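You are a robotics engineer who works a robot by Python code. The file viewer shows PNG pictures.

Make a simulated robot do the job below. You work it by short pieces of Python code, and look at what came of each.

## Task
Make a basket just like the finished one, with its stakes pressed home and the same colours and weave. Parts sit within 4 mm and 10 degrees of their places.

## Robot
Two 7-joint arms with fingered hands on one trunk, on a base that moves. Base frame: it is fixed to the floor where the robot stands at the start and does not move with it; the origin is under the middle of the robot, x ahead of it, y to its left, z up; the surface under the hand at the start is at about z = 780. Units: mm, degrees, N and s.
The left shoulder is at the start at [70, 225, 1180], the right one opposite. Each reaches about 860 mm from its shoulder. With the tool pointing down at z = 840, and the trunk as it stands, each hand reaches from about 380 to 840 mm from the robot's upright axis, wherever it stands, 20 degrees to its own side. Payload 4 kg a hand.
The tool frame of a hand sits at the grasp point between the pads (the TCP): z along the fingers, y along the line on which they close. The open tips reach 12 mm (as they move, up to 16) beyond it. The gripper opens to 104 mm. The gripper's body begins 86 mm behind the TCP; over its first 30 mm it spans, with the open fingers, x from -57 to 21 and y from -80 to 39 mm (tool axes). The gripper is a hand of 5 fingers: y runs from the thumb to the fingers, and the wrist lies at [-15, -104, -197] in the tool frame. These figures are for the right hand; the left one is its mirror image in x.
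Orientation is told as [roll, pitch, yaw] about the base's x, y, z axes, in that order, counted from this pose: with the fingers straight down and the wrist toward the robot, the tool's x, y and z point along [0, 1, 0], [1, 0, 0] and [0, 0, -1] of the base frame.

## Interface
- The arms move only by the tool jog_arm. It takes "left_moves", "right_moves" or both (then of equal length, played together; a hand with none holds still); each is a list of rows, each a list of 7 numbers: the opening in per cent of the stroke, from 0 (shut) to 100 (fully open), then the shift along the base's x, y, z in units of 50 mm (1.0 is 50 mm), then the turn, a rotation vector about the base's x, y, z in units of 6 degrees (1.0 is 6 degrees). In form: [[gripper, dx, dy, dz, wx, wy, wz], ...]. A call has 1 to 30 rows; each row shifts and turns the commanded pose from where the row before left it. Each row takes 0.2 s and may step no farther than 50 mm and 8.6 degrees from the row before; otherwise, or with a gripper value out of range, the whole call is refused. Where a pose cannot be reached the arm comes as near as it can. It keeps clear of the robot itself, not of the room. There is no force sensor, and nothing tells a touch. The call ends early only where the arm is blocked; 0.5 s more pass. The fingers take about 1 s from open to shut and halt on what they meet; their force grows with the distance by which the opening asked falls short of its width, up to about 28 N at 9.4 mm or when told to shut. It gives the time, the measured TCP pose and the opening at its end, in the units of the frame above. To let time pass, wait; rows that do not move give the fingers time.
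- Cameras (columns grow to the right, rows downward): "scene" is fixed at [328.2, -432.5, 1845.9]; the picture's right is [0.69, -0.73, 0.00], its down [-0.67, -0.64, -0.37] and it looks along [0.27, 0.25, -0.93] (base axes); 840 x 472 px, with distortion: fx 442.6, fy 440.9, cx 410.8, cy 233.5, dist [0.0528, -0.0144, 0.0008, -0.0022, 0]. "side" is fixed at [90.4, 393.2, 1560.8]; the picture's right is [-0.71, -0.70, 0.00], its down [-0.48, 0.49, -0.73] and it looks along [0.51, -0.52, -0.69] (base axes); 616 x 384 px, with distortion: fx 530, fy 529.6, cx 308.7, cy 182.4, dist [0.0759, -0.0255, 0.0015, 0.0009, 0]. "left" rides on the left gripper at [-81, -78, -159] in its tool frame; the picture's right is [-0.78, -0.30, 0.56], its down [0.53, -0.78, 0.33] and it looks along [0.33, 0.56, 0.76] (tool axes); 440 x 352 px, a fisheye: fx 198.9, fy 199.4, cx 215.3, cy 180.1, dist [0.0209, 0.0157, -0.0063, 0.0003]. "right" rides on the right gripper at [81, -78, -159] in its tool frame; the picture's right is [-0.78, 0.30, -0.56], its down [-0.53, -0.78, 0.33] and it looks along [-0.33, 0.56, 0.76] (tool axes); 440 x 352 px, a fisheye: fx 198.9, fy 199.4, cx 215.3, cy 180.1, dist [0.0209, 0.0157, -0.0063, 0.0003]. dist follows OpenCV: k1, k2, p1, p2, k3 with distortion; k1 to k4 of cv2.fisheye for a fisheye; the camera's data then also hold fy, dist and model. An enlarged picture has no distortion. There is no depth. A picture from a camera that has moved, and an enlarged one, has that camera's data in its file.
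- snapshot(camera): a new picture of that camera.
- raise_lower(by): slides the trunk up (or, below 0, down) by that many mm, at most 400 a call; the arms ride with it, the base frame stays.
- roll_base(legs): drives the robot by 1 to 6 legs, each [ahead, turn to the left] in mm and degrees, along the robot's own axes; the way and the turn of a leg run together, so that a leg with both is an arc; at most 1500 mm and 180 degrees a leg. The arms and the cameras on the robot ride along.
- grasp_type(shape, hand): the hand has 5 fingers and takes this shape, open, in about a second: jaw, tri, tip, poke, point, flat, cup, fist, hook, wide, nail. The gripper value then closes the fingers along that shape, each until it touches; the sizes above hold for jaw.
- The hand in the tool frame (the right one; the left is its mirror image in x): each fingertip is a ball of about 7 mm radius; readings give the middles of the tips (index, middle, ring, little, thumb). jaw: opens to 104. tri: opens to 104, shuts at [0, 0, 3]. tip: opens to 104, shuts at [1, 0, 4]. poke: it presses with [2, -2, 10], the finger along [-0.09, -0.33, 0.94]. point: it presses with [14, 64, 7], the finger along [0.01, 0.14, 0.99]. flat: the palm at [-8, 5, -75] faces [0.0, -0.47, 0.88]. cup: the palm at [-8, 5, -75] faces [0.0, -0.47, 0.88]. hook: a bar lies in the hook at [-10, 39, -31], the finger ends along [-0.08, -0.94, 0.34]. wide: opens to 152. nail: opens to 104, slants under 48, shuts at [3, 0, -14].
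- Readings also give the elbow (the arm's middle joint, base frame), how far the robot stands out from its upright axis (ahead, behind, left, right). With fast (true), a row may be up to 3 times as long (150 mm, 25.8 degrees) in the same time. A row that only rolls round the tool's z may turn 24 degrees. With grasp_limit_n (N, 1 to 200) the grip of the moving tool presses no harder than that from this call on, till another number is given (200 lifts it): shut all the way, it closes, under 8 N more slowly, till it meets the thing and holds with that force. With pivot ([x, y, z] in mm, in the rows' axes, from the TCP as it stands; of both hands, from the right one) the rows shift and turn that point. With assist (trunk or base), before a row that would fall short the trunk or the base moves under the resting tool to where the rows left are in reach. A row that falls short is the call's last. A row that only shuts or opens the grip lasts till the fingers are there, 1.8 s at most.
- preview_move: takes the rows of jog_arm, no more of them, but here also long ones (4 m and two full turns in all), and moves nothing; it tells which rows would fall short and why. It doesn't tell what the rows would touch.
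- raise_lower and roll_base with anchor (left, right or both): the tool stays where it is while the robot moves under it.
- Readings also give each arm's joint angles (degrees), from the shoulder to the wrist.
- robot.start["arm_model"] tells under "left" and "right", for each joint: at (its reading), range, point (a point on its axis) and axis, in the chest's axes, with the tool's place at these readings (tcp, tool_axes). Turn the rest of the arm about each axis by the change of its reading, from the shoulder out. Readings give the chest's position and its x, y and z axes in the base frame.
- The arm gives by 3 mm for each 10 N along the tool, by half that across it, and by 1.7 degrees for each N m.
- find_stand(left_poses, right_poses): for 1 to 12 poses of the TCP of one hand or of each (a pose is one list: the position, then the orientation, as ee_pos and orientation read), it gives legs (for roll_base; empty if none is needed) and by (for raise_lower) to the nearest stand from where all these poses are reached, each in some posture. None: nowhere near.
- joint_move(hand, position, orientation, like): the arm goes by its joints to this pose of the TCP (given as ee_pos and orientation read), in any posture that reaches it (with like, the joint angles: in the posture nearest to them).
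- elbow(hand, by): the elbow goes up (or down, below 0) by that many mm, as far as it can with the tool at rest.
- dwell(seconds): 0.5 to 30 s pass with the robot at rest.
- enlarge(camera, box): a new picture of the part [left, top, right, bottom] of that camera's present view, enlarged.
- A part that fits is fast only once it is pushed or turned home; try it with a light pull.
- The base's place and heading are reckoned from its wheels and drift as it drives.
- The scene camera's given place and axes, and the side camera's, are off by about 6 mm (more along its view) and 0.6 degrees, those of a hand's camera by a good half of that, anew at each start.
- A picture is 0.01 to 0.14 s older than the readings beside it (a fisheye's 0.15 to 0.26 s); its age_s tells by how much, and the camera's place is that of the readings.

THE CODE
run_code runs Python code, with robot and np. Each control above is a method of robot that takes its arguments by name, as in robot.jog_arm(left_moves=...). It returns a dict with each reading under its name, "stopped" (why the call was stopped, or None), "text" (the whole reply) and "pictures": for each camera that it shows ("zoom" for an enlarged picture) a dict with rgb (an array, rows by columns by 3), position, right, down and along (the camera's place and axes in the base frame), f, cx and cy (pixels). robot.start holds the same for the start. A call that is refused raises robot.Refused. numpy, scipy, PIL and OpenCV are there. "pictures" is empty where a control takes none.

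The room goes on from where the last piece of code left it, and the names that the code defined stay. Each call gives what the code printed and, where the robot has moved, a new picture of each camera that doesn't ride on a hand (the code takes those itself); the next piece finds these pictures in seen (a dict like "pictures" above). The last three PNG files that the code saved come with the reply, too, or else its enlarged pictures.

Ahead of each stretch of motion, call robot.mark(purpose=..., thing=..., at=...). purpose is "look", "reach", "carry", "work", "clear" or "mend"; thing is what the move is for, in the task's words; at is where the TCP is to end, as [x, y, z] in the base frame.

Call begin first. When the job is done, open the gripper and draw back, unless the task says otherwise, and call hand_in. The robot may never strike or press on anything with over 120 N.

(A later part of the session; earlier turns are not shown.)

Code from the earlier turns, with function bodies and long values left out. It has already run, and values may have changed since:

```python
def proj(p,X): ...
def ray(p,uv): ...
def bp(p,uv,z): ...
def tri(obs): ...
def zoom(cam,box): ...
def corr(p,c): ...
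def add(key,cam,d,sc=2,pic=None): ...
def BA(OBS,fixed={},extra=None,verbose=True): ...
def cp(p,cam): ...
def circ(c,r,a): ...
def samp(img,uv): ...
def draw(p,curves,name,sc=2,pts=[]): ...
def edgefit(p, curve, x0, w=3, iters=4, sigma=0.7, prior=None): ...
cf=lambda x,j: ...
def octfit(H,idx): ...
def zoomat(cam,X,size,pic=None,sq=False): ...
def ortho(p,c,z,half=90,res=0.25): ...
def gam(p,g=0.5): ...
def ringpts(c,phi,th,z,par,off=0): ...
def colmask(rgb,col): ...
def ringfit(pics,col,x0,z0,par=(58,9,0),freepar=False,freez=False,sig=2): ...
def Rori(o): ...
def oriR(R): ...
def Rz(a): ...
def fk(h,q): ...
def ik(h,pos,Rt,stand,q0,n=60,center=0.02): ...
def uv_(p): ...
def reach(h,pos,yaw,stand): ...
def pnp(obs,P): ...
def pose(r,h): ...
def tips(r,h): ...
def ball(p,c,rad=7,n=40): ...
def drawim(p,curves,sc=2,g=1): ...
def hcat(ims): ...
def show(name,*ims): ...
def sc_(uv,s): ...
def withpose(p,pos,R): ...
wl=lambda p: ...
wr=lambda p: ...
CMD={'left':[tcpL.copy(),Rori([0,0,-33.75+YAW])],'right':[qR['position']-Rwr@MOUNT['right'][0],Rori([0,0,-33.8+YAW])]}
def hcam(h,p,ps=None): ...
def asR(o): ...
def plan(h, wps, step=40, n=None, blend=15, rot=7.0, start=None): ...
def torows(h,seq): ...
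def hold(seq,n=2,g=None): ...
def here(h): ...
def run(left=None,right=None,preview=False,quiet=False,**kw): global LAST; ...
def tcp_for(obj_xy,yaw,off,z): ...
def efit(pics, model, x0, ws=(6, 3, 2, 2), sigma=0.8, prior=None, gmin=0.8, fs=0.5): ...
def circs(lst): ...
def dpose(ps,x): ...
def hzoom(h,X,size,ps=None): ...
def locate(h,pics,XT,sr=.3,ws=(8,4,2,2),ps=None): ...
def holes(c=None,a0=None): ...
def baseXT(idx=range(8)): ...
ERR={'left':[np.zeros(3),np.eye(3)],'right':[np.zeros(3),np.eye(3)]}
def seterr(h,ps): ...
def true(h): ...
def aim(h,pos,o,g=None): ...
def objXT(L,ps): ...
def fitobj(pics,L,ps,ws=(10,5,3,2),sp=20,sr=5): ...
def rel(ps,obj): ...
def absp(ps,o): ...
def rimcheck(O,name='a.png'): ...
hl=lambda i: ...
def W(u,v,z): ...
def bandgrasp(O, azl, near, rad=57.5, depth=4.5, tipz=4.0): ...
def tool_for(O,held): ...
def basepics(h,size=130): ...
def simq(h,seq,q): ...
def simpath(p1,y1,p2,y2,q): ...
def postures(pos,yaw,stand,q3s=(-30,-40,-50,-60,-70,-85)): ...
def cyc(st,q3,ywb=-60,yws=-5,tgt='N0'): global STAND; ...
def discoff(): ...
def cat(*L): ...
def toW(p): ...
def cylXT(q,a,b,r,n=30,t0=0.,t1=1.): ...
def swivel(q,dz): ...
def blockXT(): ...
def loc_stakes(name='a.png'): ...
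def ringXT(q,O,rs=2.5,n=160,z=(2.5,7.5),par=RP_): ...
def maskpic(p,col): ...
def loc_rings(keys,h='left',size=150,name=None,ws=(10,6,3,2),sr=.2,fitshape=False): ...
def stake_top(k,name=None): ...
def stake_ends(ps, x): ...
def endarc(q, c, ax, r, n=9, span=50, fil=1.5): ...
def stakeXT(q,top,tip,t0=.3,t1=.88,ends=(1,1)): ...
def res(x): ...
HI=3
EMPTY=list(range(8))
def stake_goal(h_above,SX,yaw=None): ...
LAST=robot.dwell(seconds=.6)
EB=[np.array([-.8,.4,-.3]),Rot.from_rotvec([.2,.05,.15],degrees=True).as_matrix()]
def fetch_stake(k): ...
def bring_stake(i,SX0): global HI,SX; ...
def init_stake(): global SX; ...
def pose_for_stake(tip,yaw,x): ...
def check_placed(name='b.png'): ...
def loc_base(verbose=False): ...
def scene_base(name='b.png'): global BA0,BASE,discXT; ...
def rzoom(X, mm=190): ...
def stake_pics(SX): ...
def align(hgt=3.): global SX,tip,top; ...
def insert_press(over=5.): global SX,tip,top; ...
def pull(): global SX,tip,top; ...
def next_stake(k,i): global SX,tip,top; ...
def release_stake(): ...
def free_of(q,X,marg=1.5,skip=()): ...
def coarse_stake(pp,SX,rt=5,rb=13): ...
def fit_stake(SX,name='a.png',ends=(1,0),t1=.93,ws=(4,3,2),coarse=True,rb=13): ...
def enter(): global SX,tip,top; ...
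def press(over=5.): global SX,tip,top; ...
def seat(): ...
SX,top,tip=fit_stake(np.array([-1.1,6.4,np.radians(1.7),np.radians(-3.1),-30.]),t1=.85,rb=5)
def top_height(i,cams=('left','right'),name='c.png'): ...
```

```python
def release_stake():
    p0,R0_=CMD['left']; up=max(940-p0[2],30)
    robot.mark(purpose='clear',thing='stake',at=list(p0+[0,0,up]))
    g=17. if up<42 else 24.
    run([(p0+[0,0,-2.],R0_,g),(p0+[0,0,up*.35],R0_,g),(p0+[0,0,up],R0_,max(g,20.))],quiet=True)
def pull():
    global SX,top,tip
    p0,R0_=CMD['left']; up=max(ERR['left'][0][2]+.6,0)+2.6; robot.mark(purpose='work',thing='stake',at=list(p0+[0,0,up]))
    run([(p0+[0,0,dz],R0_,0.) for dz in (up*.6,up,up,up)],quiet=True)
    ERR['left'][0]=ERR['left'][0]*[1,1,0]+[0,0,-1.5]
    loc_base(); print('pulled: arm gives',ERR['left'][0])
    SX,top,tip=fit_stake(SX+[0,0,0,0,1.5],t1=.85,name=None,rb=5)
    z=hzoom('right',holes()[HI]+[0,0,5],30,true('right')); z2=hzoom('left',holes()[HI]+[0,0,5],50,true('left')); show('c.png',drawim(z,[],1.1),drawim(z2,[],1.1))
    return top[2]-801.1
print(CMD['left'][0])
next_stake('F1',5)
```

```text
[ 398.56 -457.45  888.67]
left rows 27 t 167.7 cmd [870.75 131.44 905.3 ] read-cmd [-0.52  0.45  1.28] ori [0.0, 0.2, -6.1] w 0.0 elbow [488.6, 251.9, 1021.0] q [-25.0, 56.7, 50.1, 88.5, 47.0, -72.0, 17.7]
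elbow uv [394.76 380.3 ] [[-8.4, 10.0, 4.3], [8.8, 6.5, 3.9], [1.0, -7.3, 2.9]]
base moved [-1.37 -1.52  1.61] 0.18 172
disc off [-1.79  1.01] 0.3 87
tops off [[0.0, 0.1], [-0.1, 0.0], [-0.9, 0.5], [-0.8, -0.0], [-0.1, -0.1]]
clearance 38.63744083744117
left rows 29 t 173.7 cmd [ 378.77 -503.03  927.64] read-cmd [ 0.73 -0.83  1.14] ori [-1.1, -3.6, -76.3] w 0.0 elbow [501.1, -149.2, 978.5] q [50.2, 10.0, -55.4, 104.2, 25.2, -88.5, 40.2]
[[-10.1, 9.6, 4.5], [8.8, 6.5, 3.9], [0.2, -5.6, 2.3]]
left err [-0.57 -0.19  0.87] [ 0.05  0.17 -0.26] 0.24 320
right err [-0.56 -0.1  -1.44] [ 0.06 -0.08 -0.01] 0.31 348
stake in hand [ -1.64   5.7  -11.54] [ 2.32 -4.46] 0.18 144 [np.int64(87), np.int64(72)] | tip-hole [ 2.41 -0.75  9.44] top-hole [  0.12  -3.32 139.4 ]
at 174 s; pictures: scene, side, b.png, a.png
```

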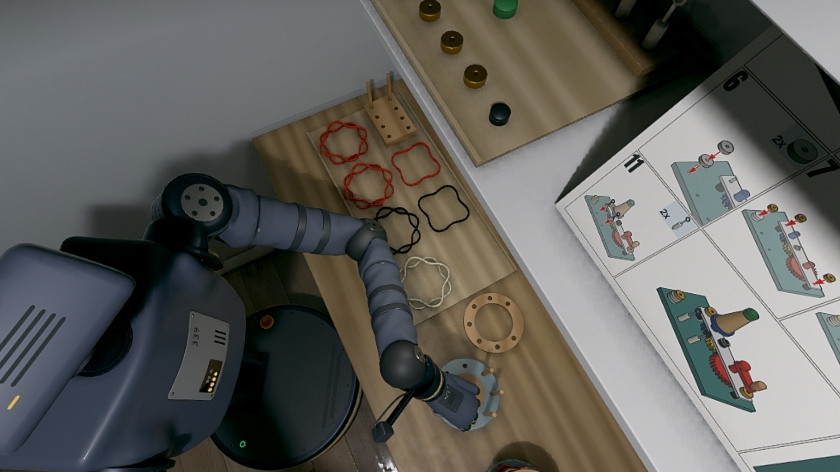

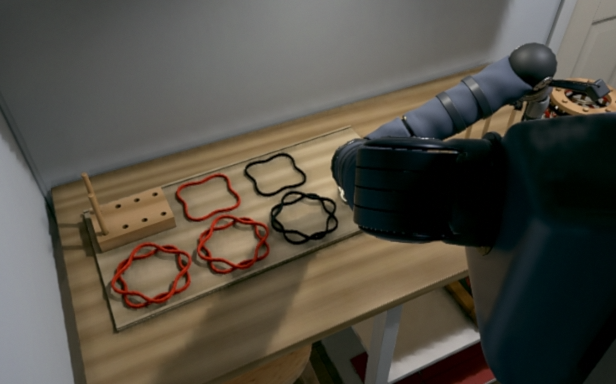

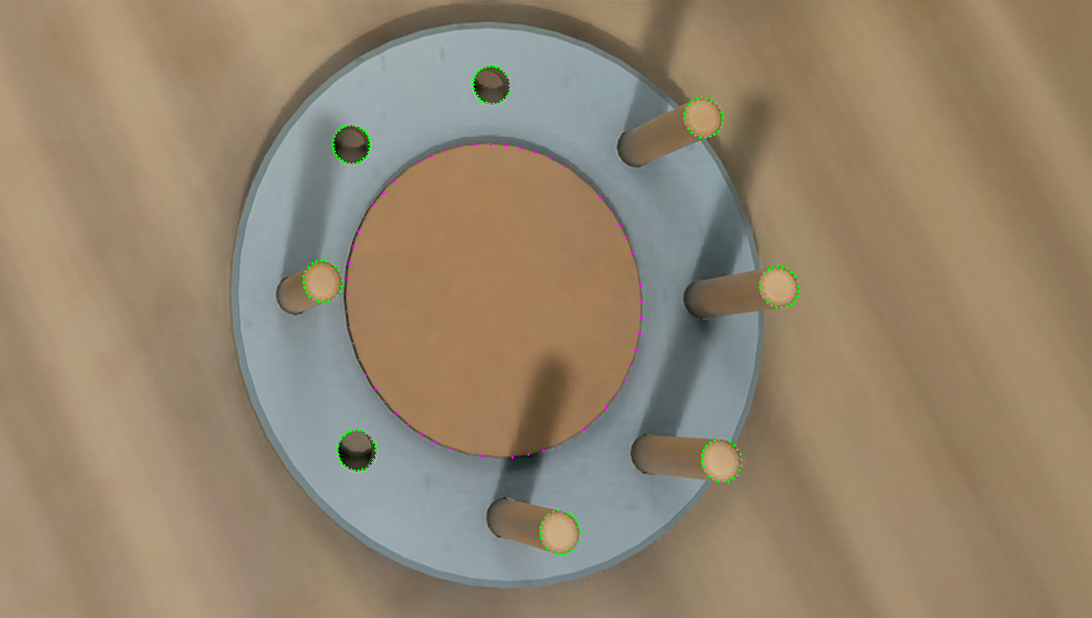

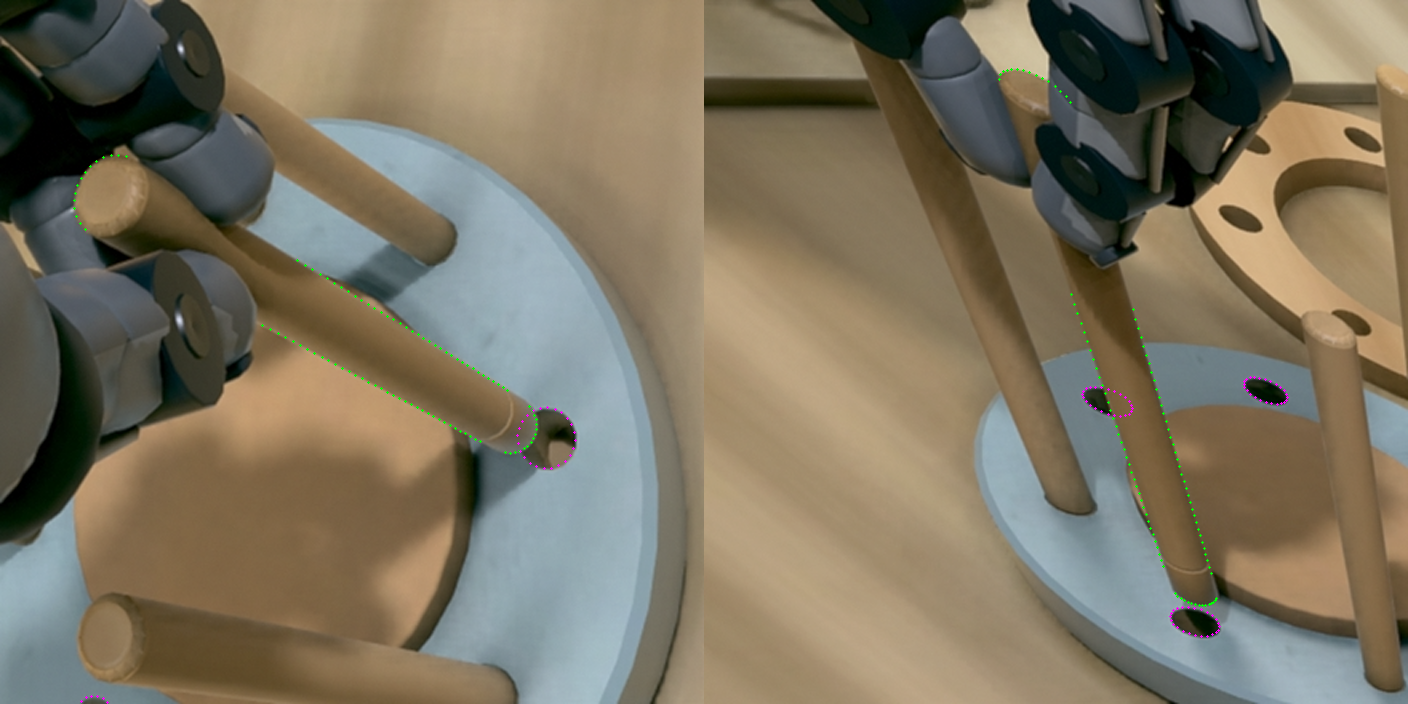

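```python
align()
```

```text
stake in hand [ -1.9    5.4  -12.08] [ 2.53 -4.2 ] 0.17 154 [np.int64(87), np.int64(72)] | tip-hole [0.26 0.14 2.81] top-hole [ -0.5   -0.01 132.81]
at 175 s; pictures: scene, side, a.png
```

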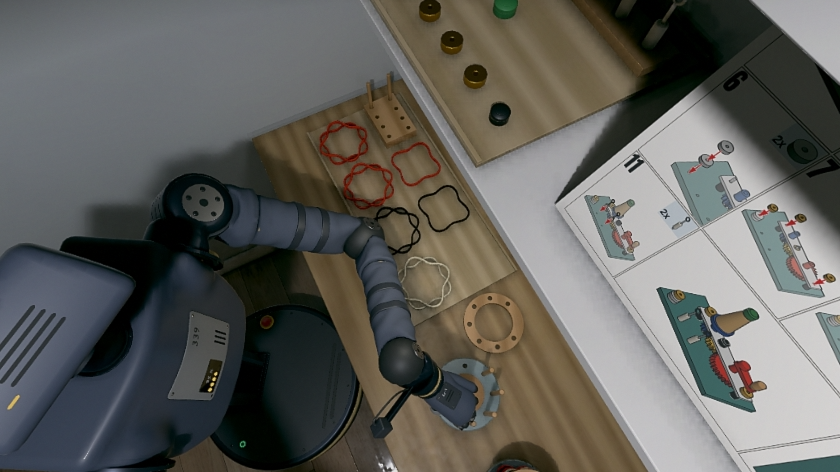

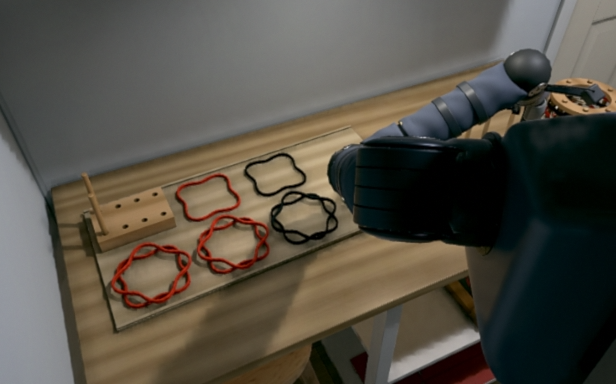

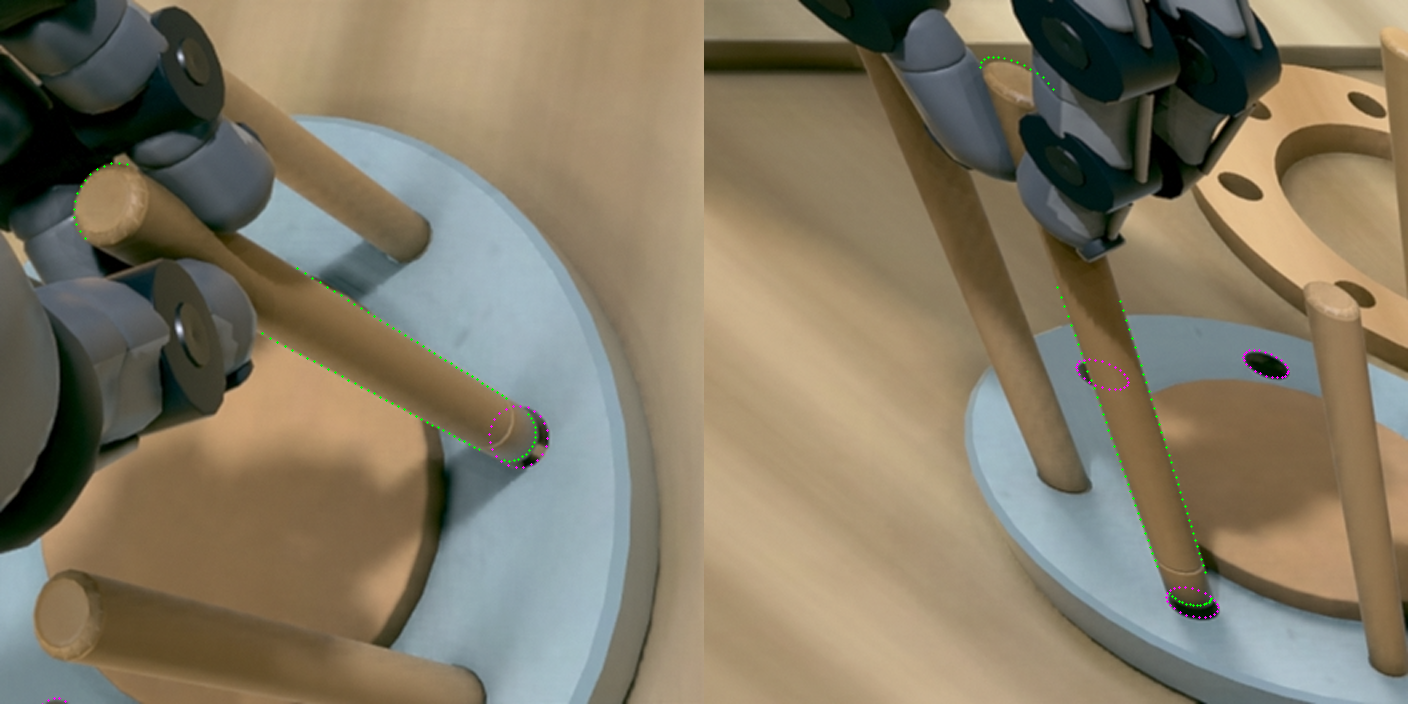

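```python
seat()
```

```text
stake in hand [ -1.94   5.36 -12.11] [ 2.52 -3.96] 0.16 152 [np.int64(87), np.int64(72)] | tip-hole [ 0.18  0.46 -2.14] top-hole [ -0.64   0.89 127.85]
tip depth -2.142545648620626
pressed: arm gives [-1.27 -1.11  4.62]
stake in hand [ -0.99   5.17 -13.67] [ 2.63 -4.6 ] 0.18 158 [np.int64(87), np.int64(72)] | tip-hole [  0.24  -0.04 -13.82] top-hole [ -0.52  -0.41 116.17]
top above base 116.17291393199912
pulled: arm gives [-1.06 -0.65 -0.27]
stake in hand [ -1.1    5.6  -11.04] [ 2.35 -4.21] 0.18 154 [np.int64(87), np.int64(72)] | tip-hole [  0.01  -0.14 -13.55] top-hole [ -0.24  -0.34 116.45]
after pull 116.44949523200148
at 179 s; pictures: scene, side, a.png, b.png, c.png
```

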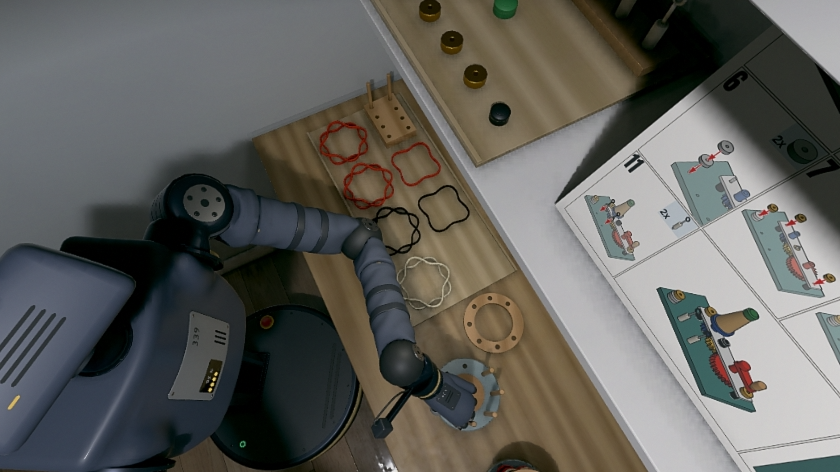

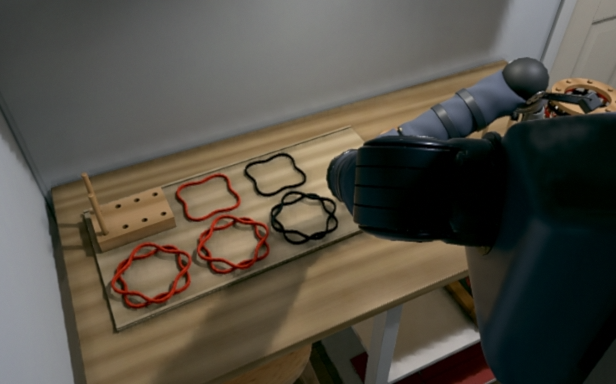

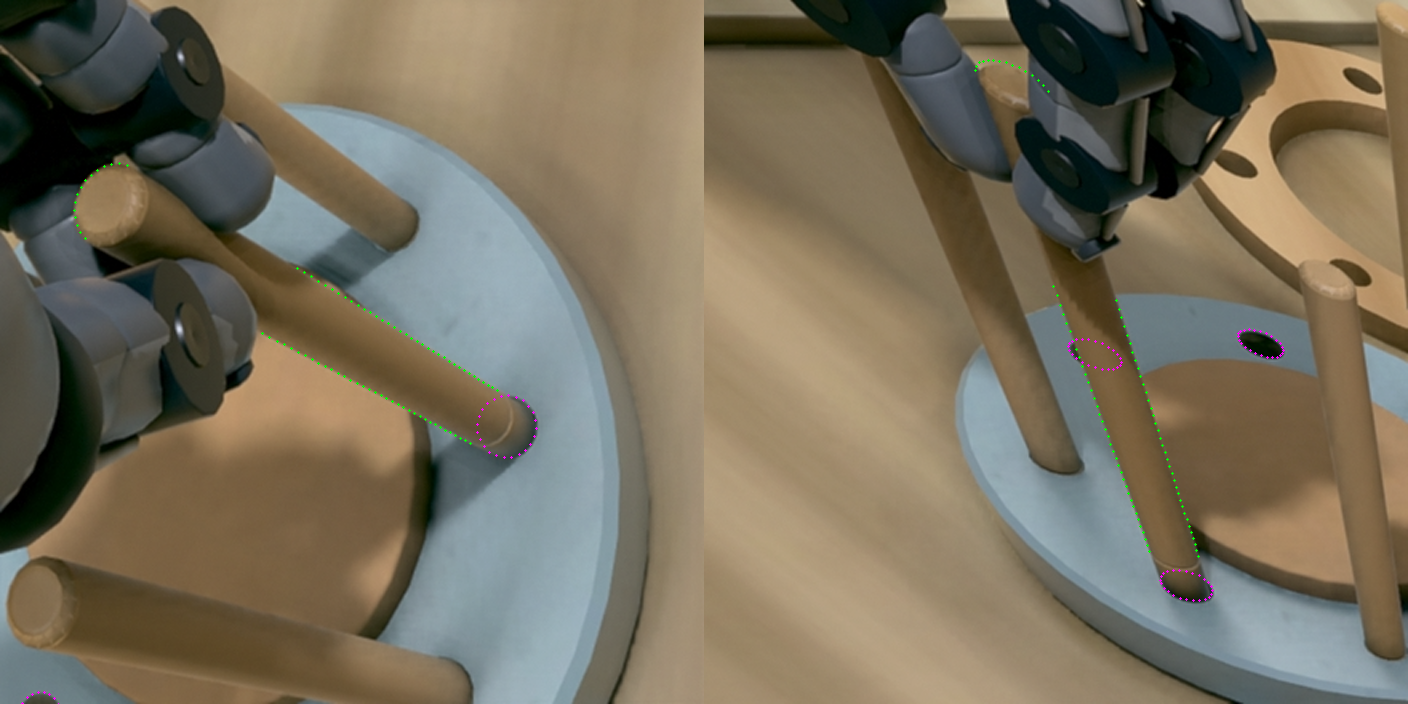

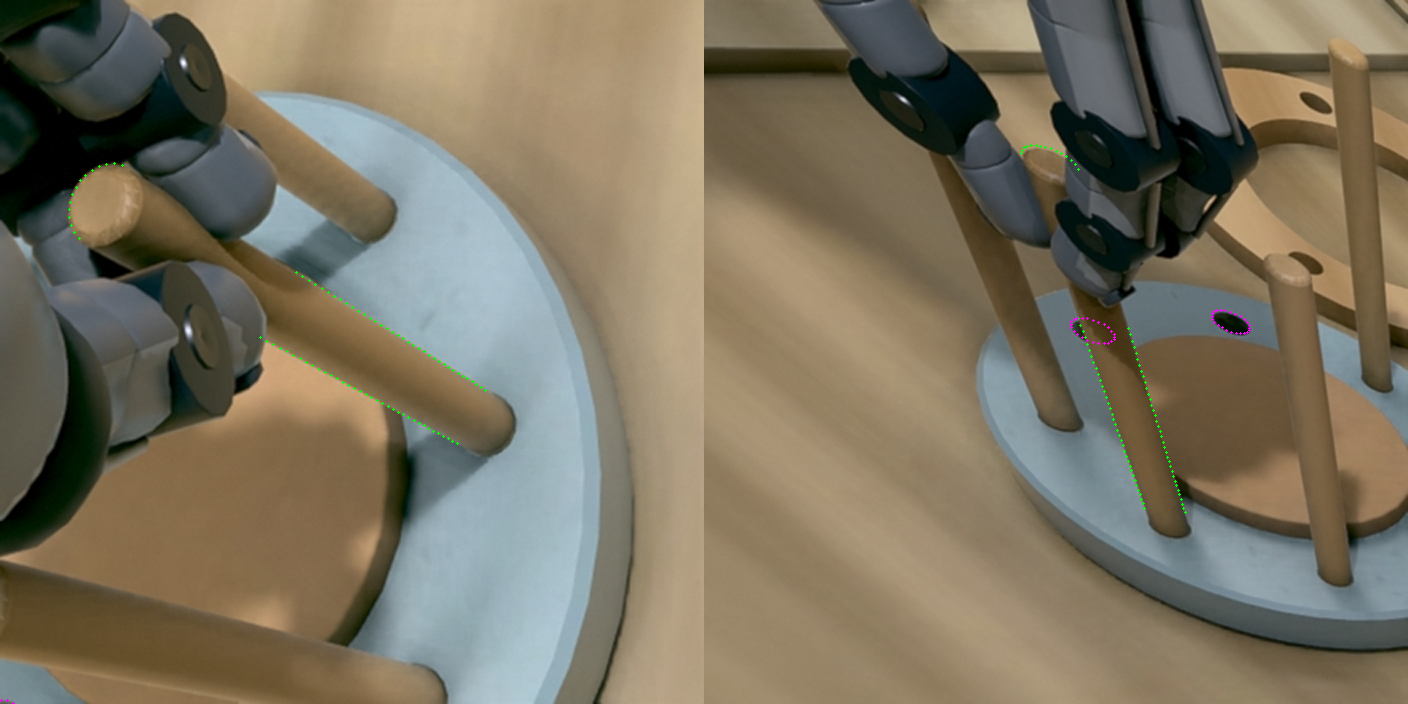

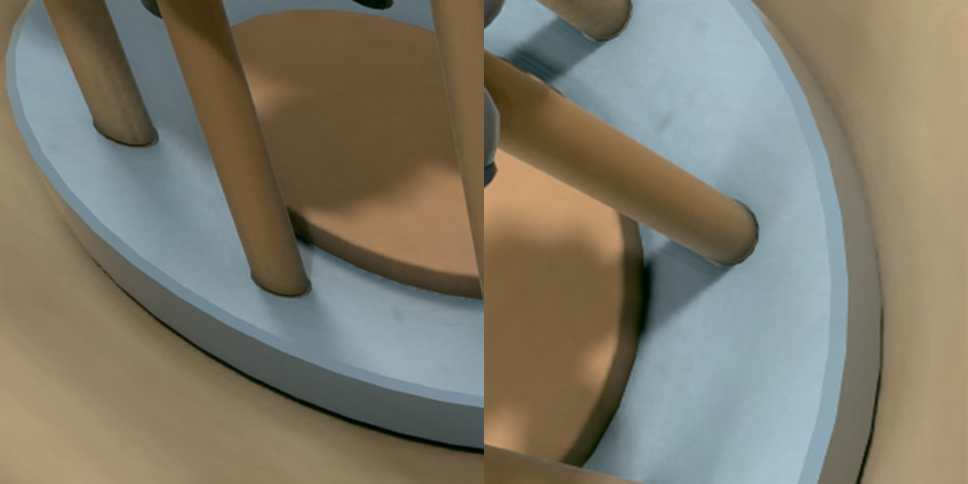

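```python
next_stake('N0',0)
```

```text
left rows 28 t 187.2 cmd [824.84 184.24 905.3 ] read-cmd [ 0.01 -0.32 -0.12] ori [0.1, 0.1, -5.8] w 3.6 elbow [441.4, 266.4, 993.3] q [-31.1, 47.6, 63.3, 95.4, 47.5, -76.4, 9.8]
elbow uv [393.08 330.95] [[-9.1, 6.0, 3.9], [8.8, 6.2, 2.9], [-0.2, -9.5, 2.0]]
base moved [-0.16 -0.75  0.55] 0.22 176
disc off [-1.7   1.03] 0.35 96
tops off [[-0.0, 0.4], [-0.1, 0.0], [0.1, 0.2], [-0.8, 0.1], [0.0, -0.2], [-0.0, 0.0]]
clearance 47.19090920560612
left rows 27 t 192.9 cmd [ 478.99 -466.32  927.64] read-cmd [-0.2  -2.16  1.74] ori [-0.9, -3.5, -76.0] w 1.4 elbow [539.4, -89.0, 977.6] q [47.5, 21.9, -46.0, 105.9, 33.3, -84.0, 29.6]
[[-8.8, 4.4, 4.6], [8.8, 4.8, 3.9], [0.3, -9.2, 1.7]]
left err [ 0.34 -2.17  1.46] [ 0.33 -0.06  0.02] 0.26 380
right err [-0.91 -0.25 -0.83] [-0.05 -0.13  0.01] 0.28 348
stake in hand [ -0.29   1.5  -12.75] [-2.79 -3.24] 0.19 155 [np.int64(87), np.int64(72)] | tip-hole [-5.17 -2.72 11.11] top-hole [  2.49  -0.31 140.86]
at 193 s; pictures: scene, side, b.png, a.png
```

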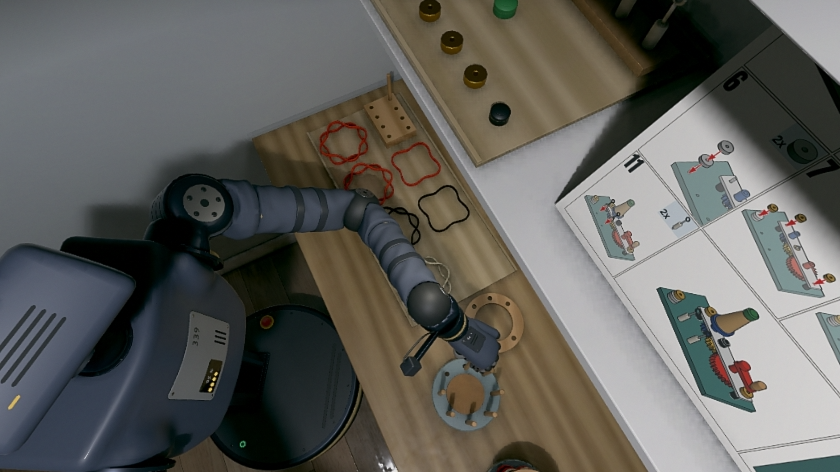

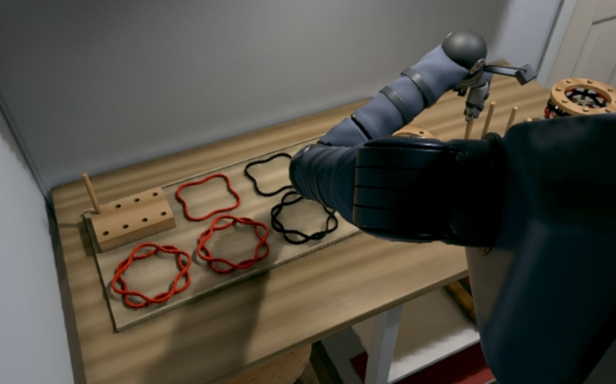

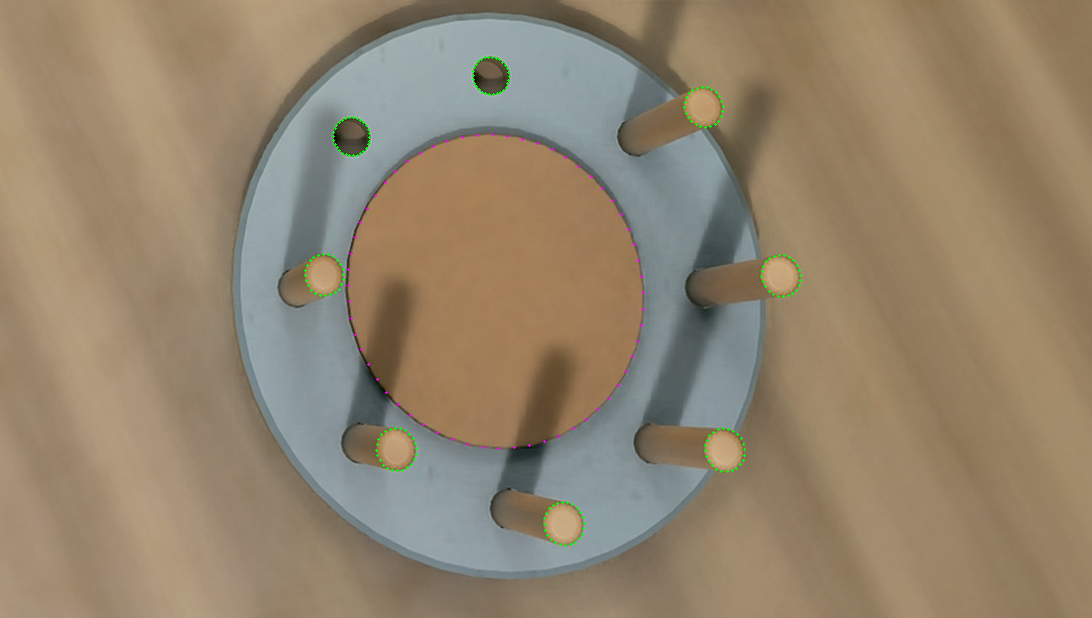

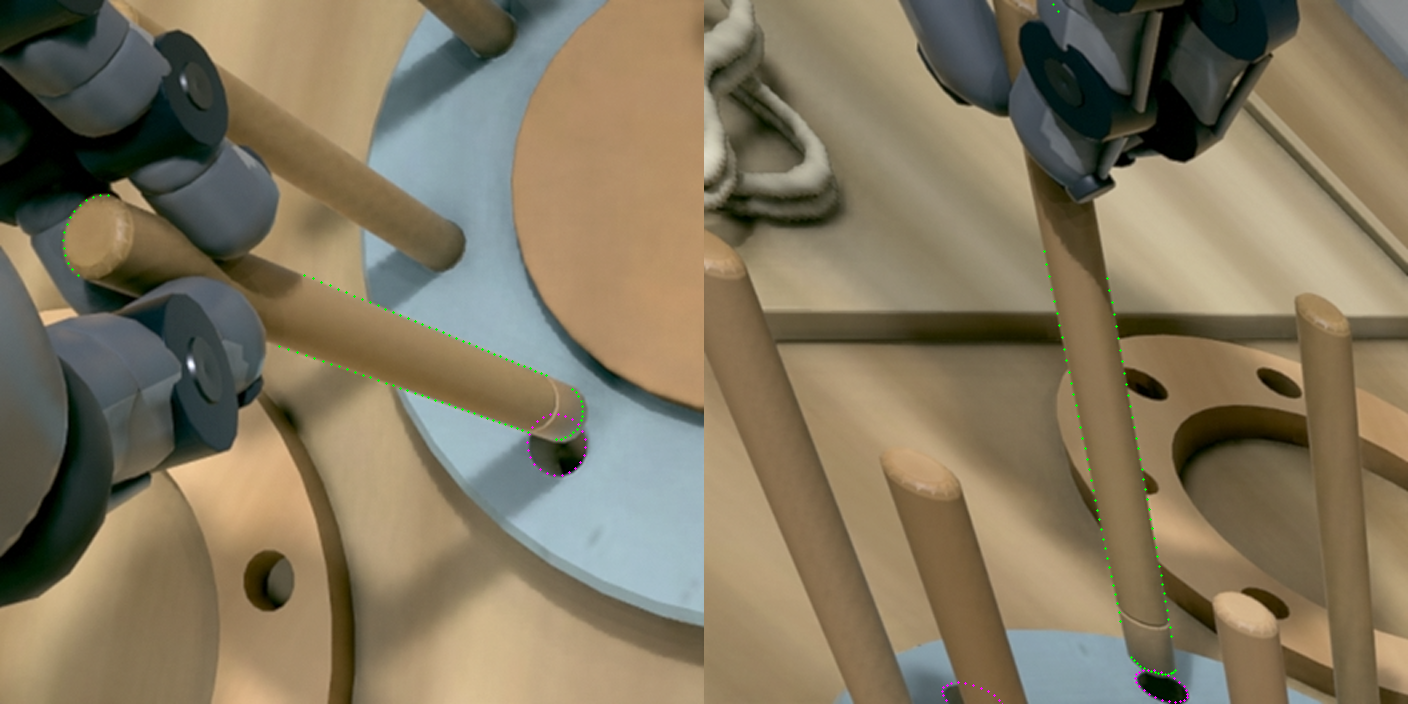

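```python
align()
```

```text
stake in hand [  0.02   1.67 -12.85] [-2.16 -2.58] 0.29 148 [np.int64(87), np.int64(72)] | tip-hole [ 2.93 -0.27  1.9 ] top-hole [  1.75  -0.1  131.89]
at 194 s; pictures: scene, side, a.png
```

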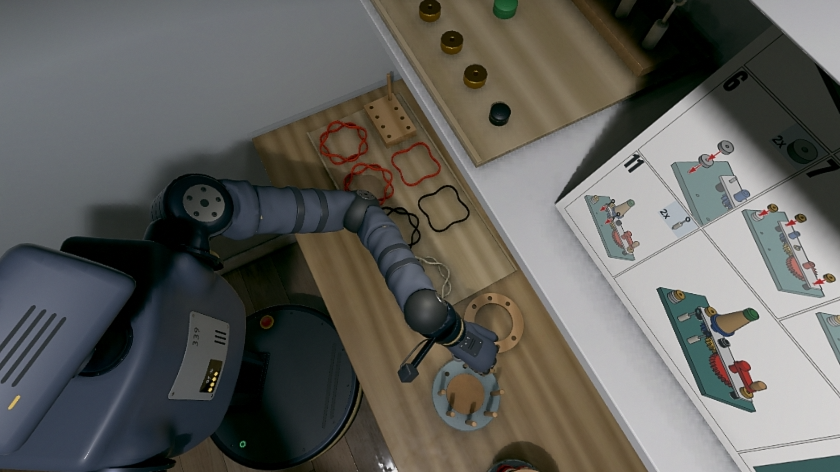

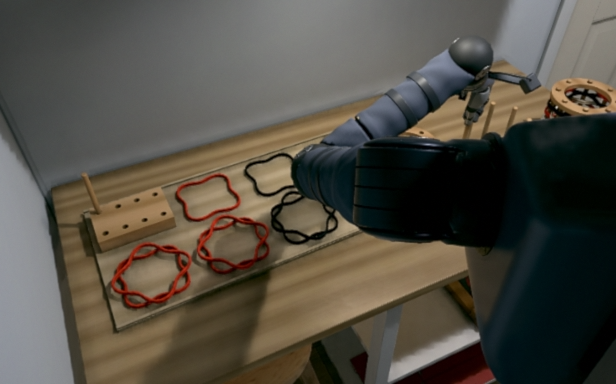

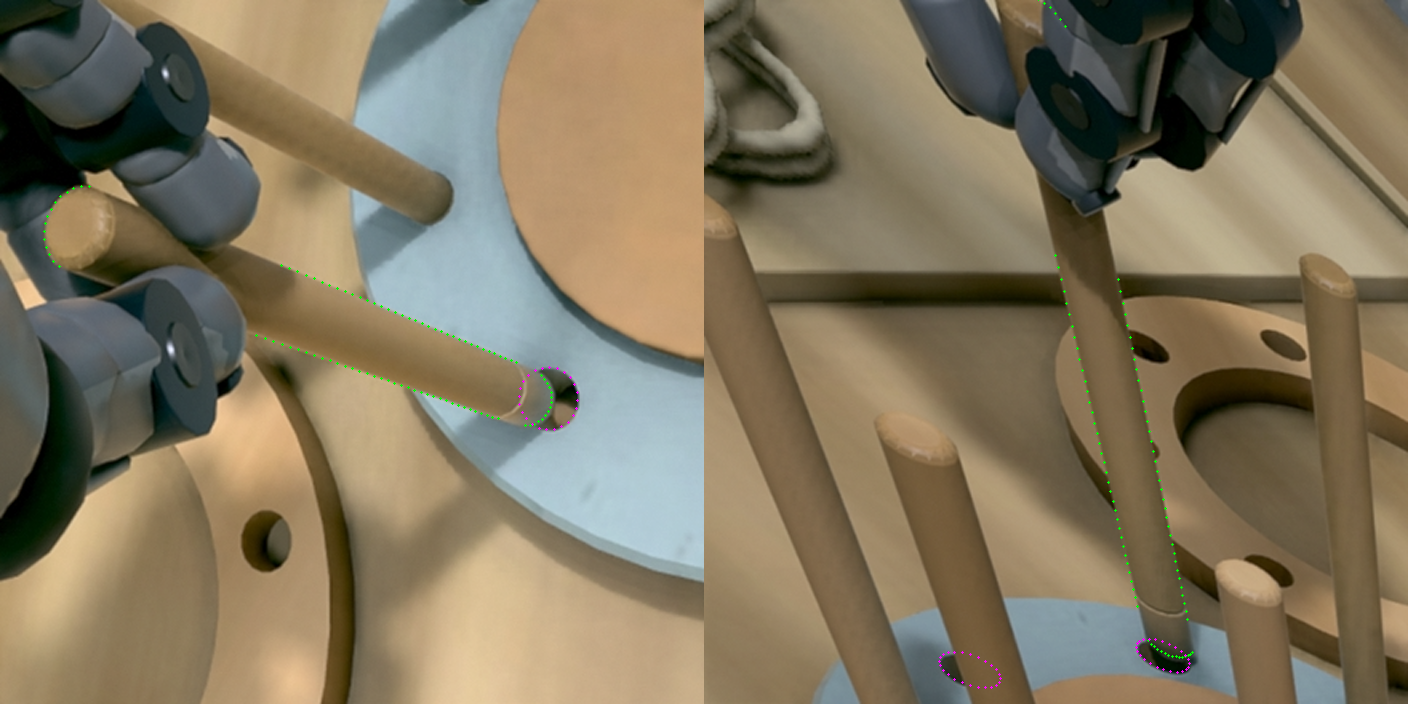

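```python
def tip_check(name='c.png'):
    X=holes()[HI]+[0,0,6]
    qq=[hcam('left',hzoom('left',X,30,true('left')),true('left')),hcam('right',rzoom(X,50),true('right')),cp(zoomat('scene',X,60),'s')]
    ims=[drawim(c,[stakeXT(c,top,tip,.8,.98,(0,1))[0][::2],baseXT([HI])[0][::2]],1.4 if j<2 else .8) for j,c in enumerate(qq)]
    show(name,*ims); return qq
loc_base(True); SX,top,tip=fit_stake(SX,ends=(1,1),rb=5); qq=tip_check()
```

```text
left err [ 1.82 -2.08  0.26] [0.65 0.16 0.07] 0.25 379
right err [-0.89 -0.35 -0.82] [-0.01 -0.1   0.01] 0.24 351
stake in hand [  0.43   2.02 -12.04] [-2.43 -2.77] 0.3 174 [np.int64(102), np.int64(87)] | tip-hole [ 2.76 -0.27  1.13] top-hole [  2.23  -0.19 131.13]
at 194 s; pictures: a.png, c.png
```

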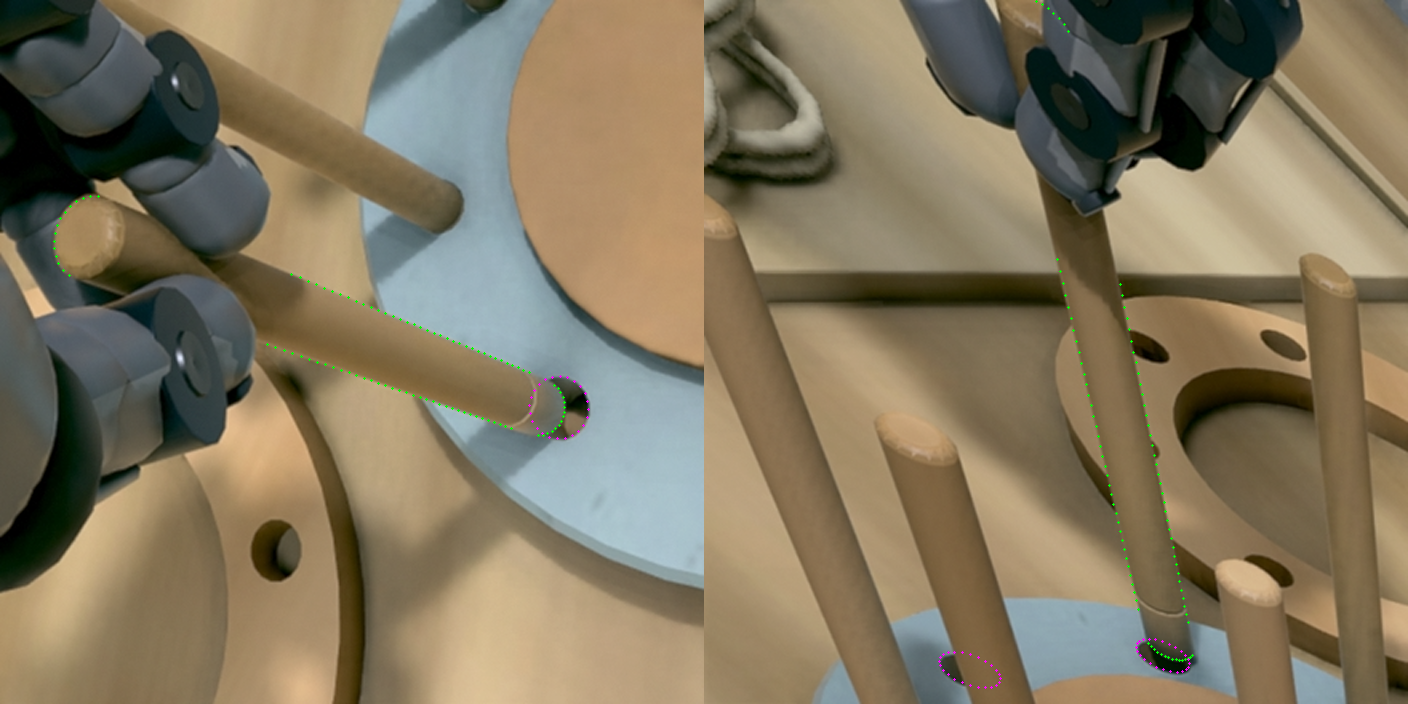

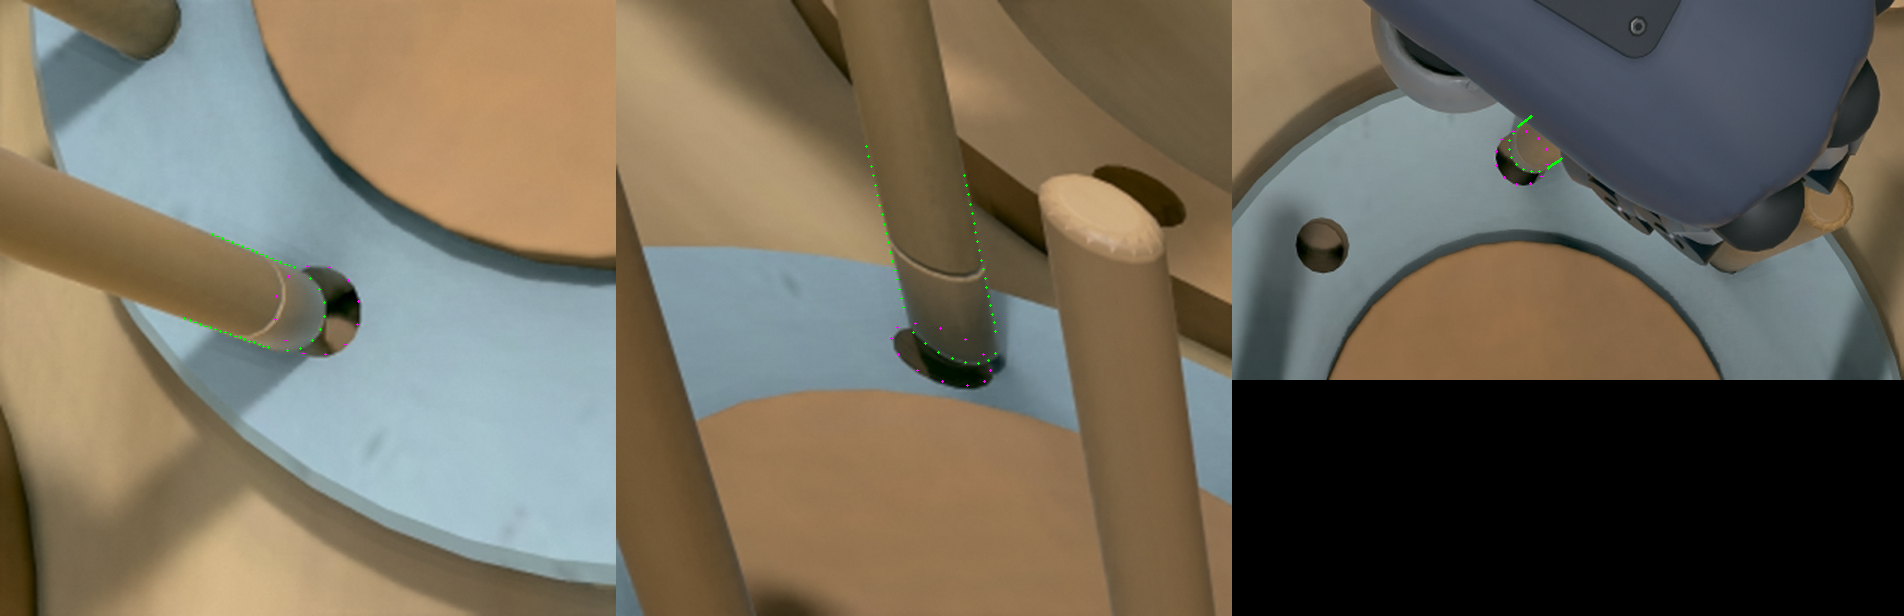

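```python
align(1.8); e=tip-holes()[HI]
if np.linalg.norm(e[:2])<1.3: seat()
```

```text
stake in hand [ -0.07   1.58 -13.02] [-2.13 -2.54] 0.3 152 [np.int64(87), np.int64(72)] | tip-hole [-0.23  0.03  2.06] top-hole [ -1.58   0.3  132.05]
stake in hand [  0.17   1.87 -12.55] [-2.17 -2.37] 0.27 152 [np.int64(87), np.int64(72)] | tip-hole [ 0.09  0.86 -1.41] top-hole [ -1.19   1.65 128.58]
tip depth -1.4117667574689676
at 196 s; pictures: scene, side, a.png
```

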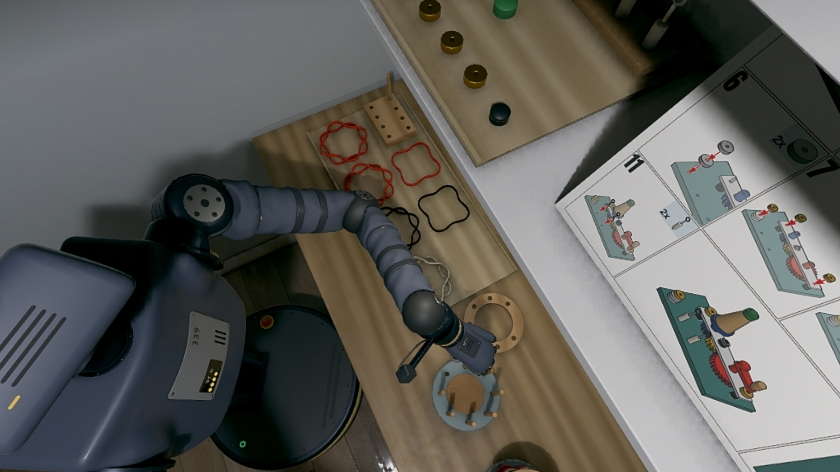

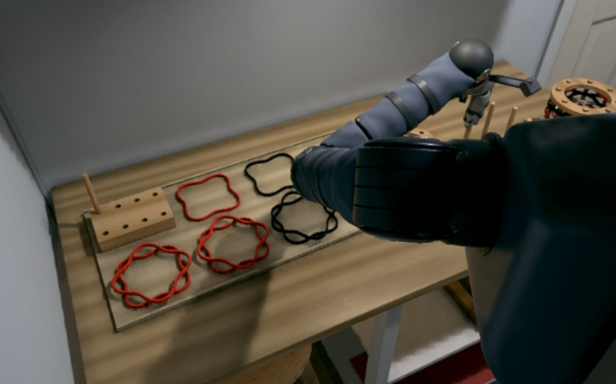

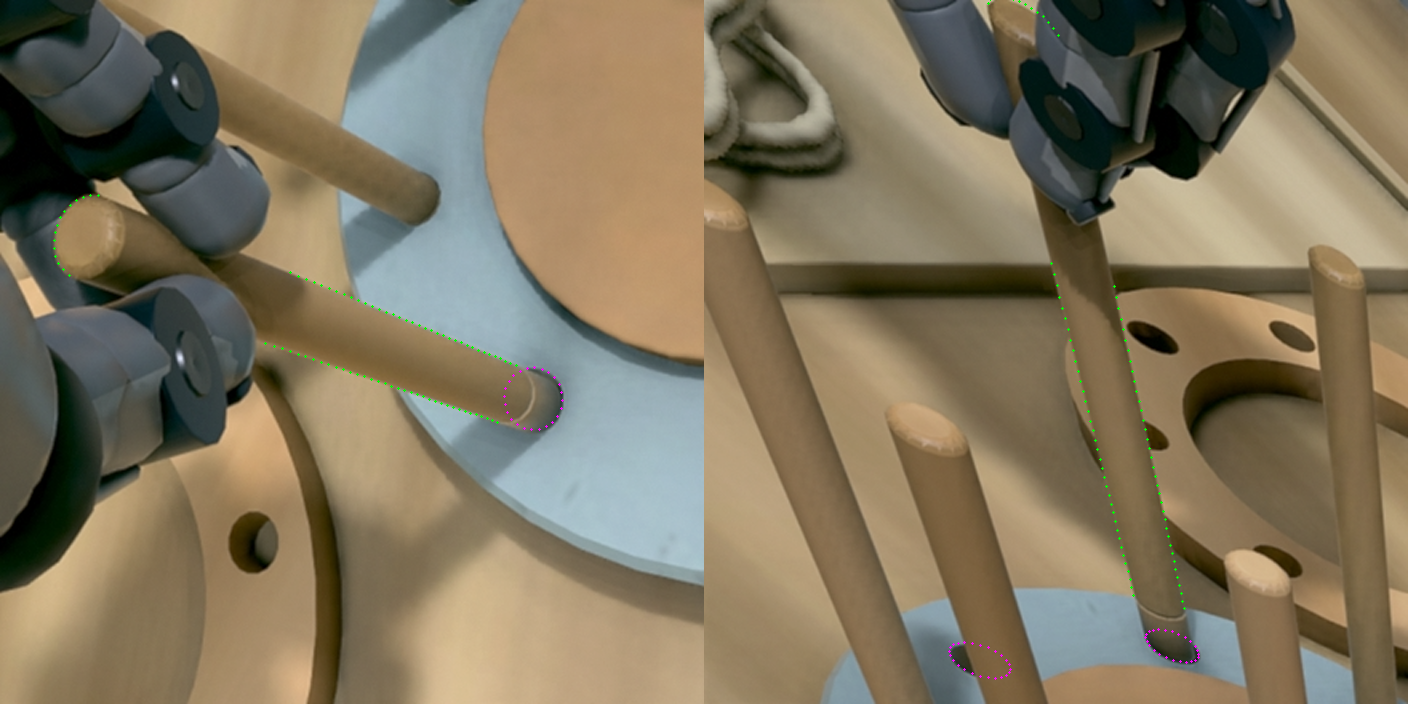

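```python
qq=tip_check(); print(ERR['left'][0], toW(LAST['left_ee_pos'])-CMD['left'][0])
```

```text
[ 0.87 -0.57  1.6 ] [1.37 0.38 1.89]
at 196 s; pictures: c.png
```

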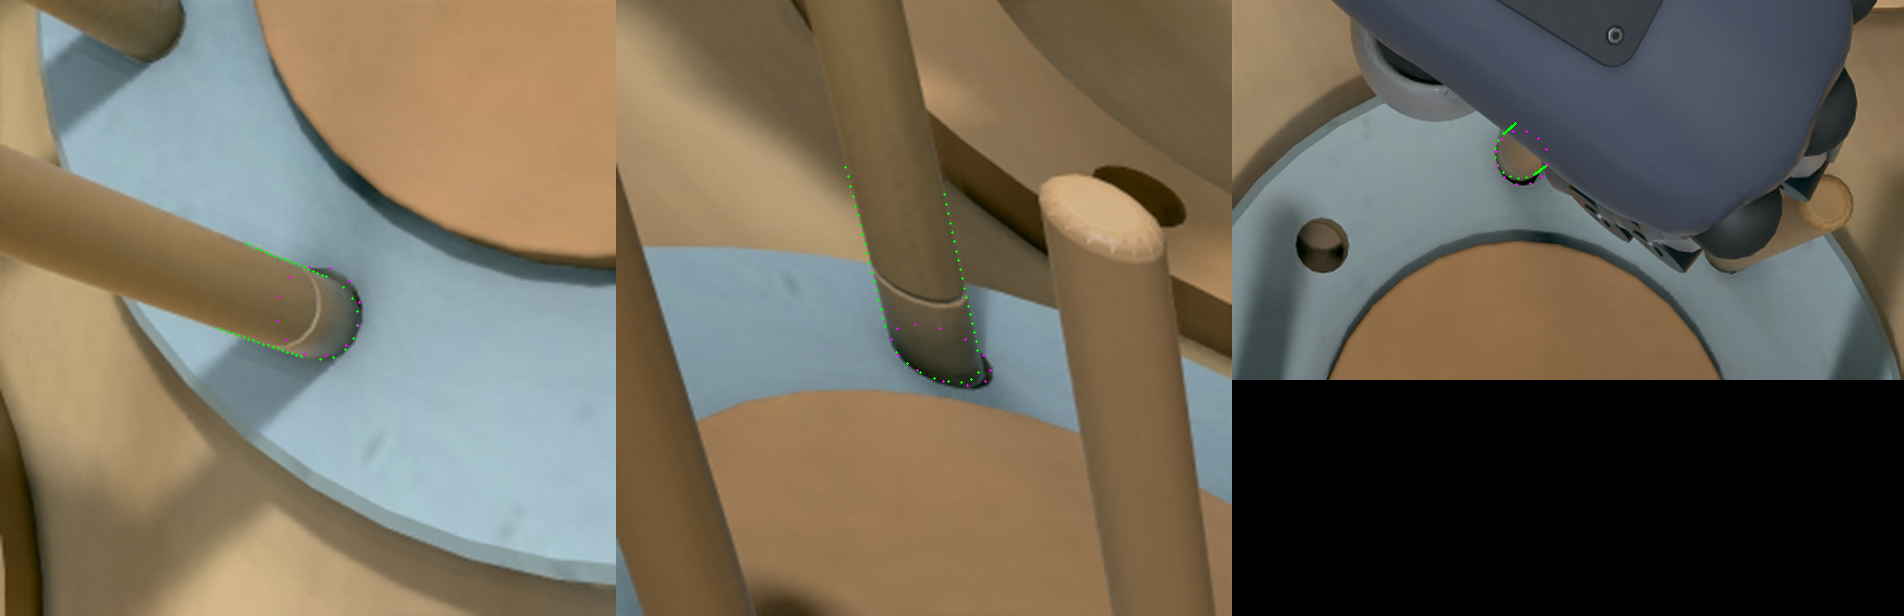

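```python
def press(over=5.):
    global SX,top,tip
    p0,R0_=CMD['left']; e=tip-holes()[HI]; zs=-e[2]-14; et=(top*.85+tip*.15)-holes()[HI]; d=np.r_[-et[:2]*.8,0]
    robot.mark(purpose='work',thing='stake',at=list(p0+d+[0,0,zs-over]))
    run([(p0+d+[0,0,dz],R0_,0.) for dz in ([-.7] if e[2]>-1.8 else [])+[zs*.35,zs+2,zs-2,zs-over,zs-over,zs-over]],quiet=True)
    if HI in EMPTY: EMPTY.remove(HI)
    ERR['left'][0]=ERR['left'][0]*[1,1,0]+[0,0,3.]
    loc_base(); print('pressed: arm gives',ERR['left'][0])
    SX,top,tip=fit_stake(SX+[0,0,0,0,-1],t1=.85,name='b.png',rb=6)
    return top[2]-801.1
h=press(); print('top above base',h)
if h<117.2: print('after pull',pull())
```

```text
pressed: arm gives [1.02 0.3  3.47]
stake in hand [ -0.27   3.28 -15.88] [-2.41 -3.33] 0.26 152 [np.int64(87), np.int64(72)] | tip-hole [  0.18   0.09 -13.72] top-hole [ -0.21  -0.35 116.28]
top above base 116.27623349140299
pulled: arm gives [ 0.95  0.53 -2.11]
stake in hand [ -0.23   3.63 -14.72] [-2.39 -2.91] 0.24 153 [np.int64(87), np.int64(72)] | tip-hole [  0.29   0.13 -13.81] top-hole [ -0.16  -0.44 116.18]
after pull 116.184688744764
at 199 s; pictures: scene, side, b.png, c.png
```

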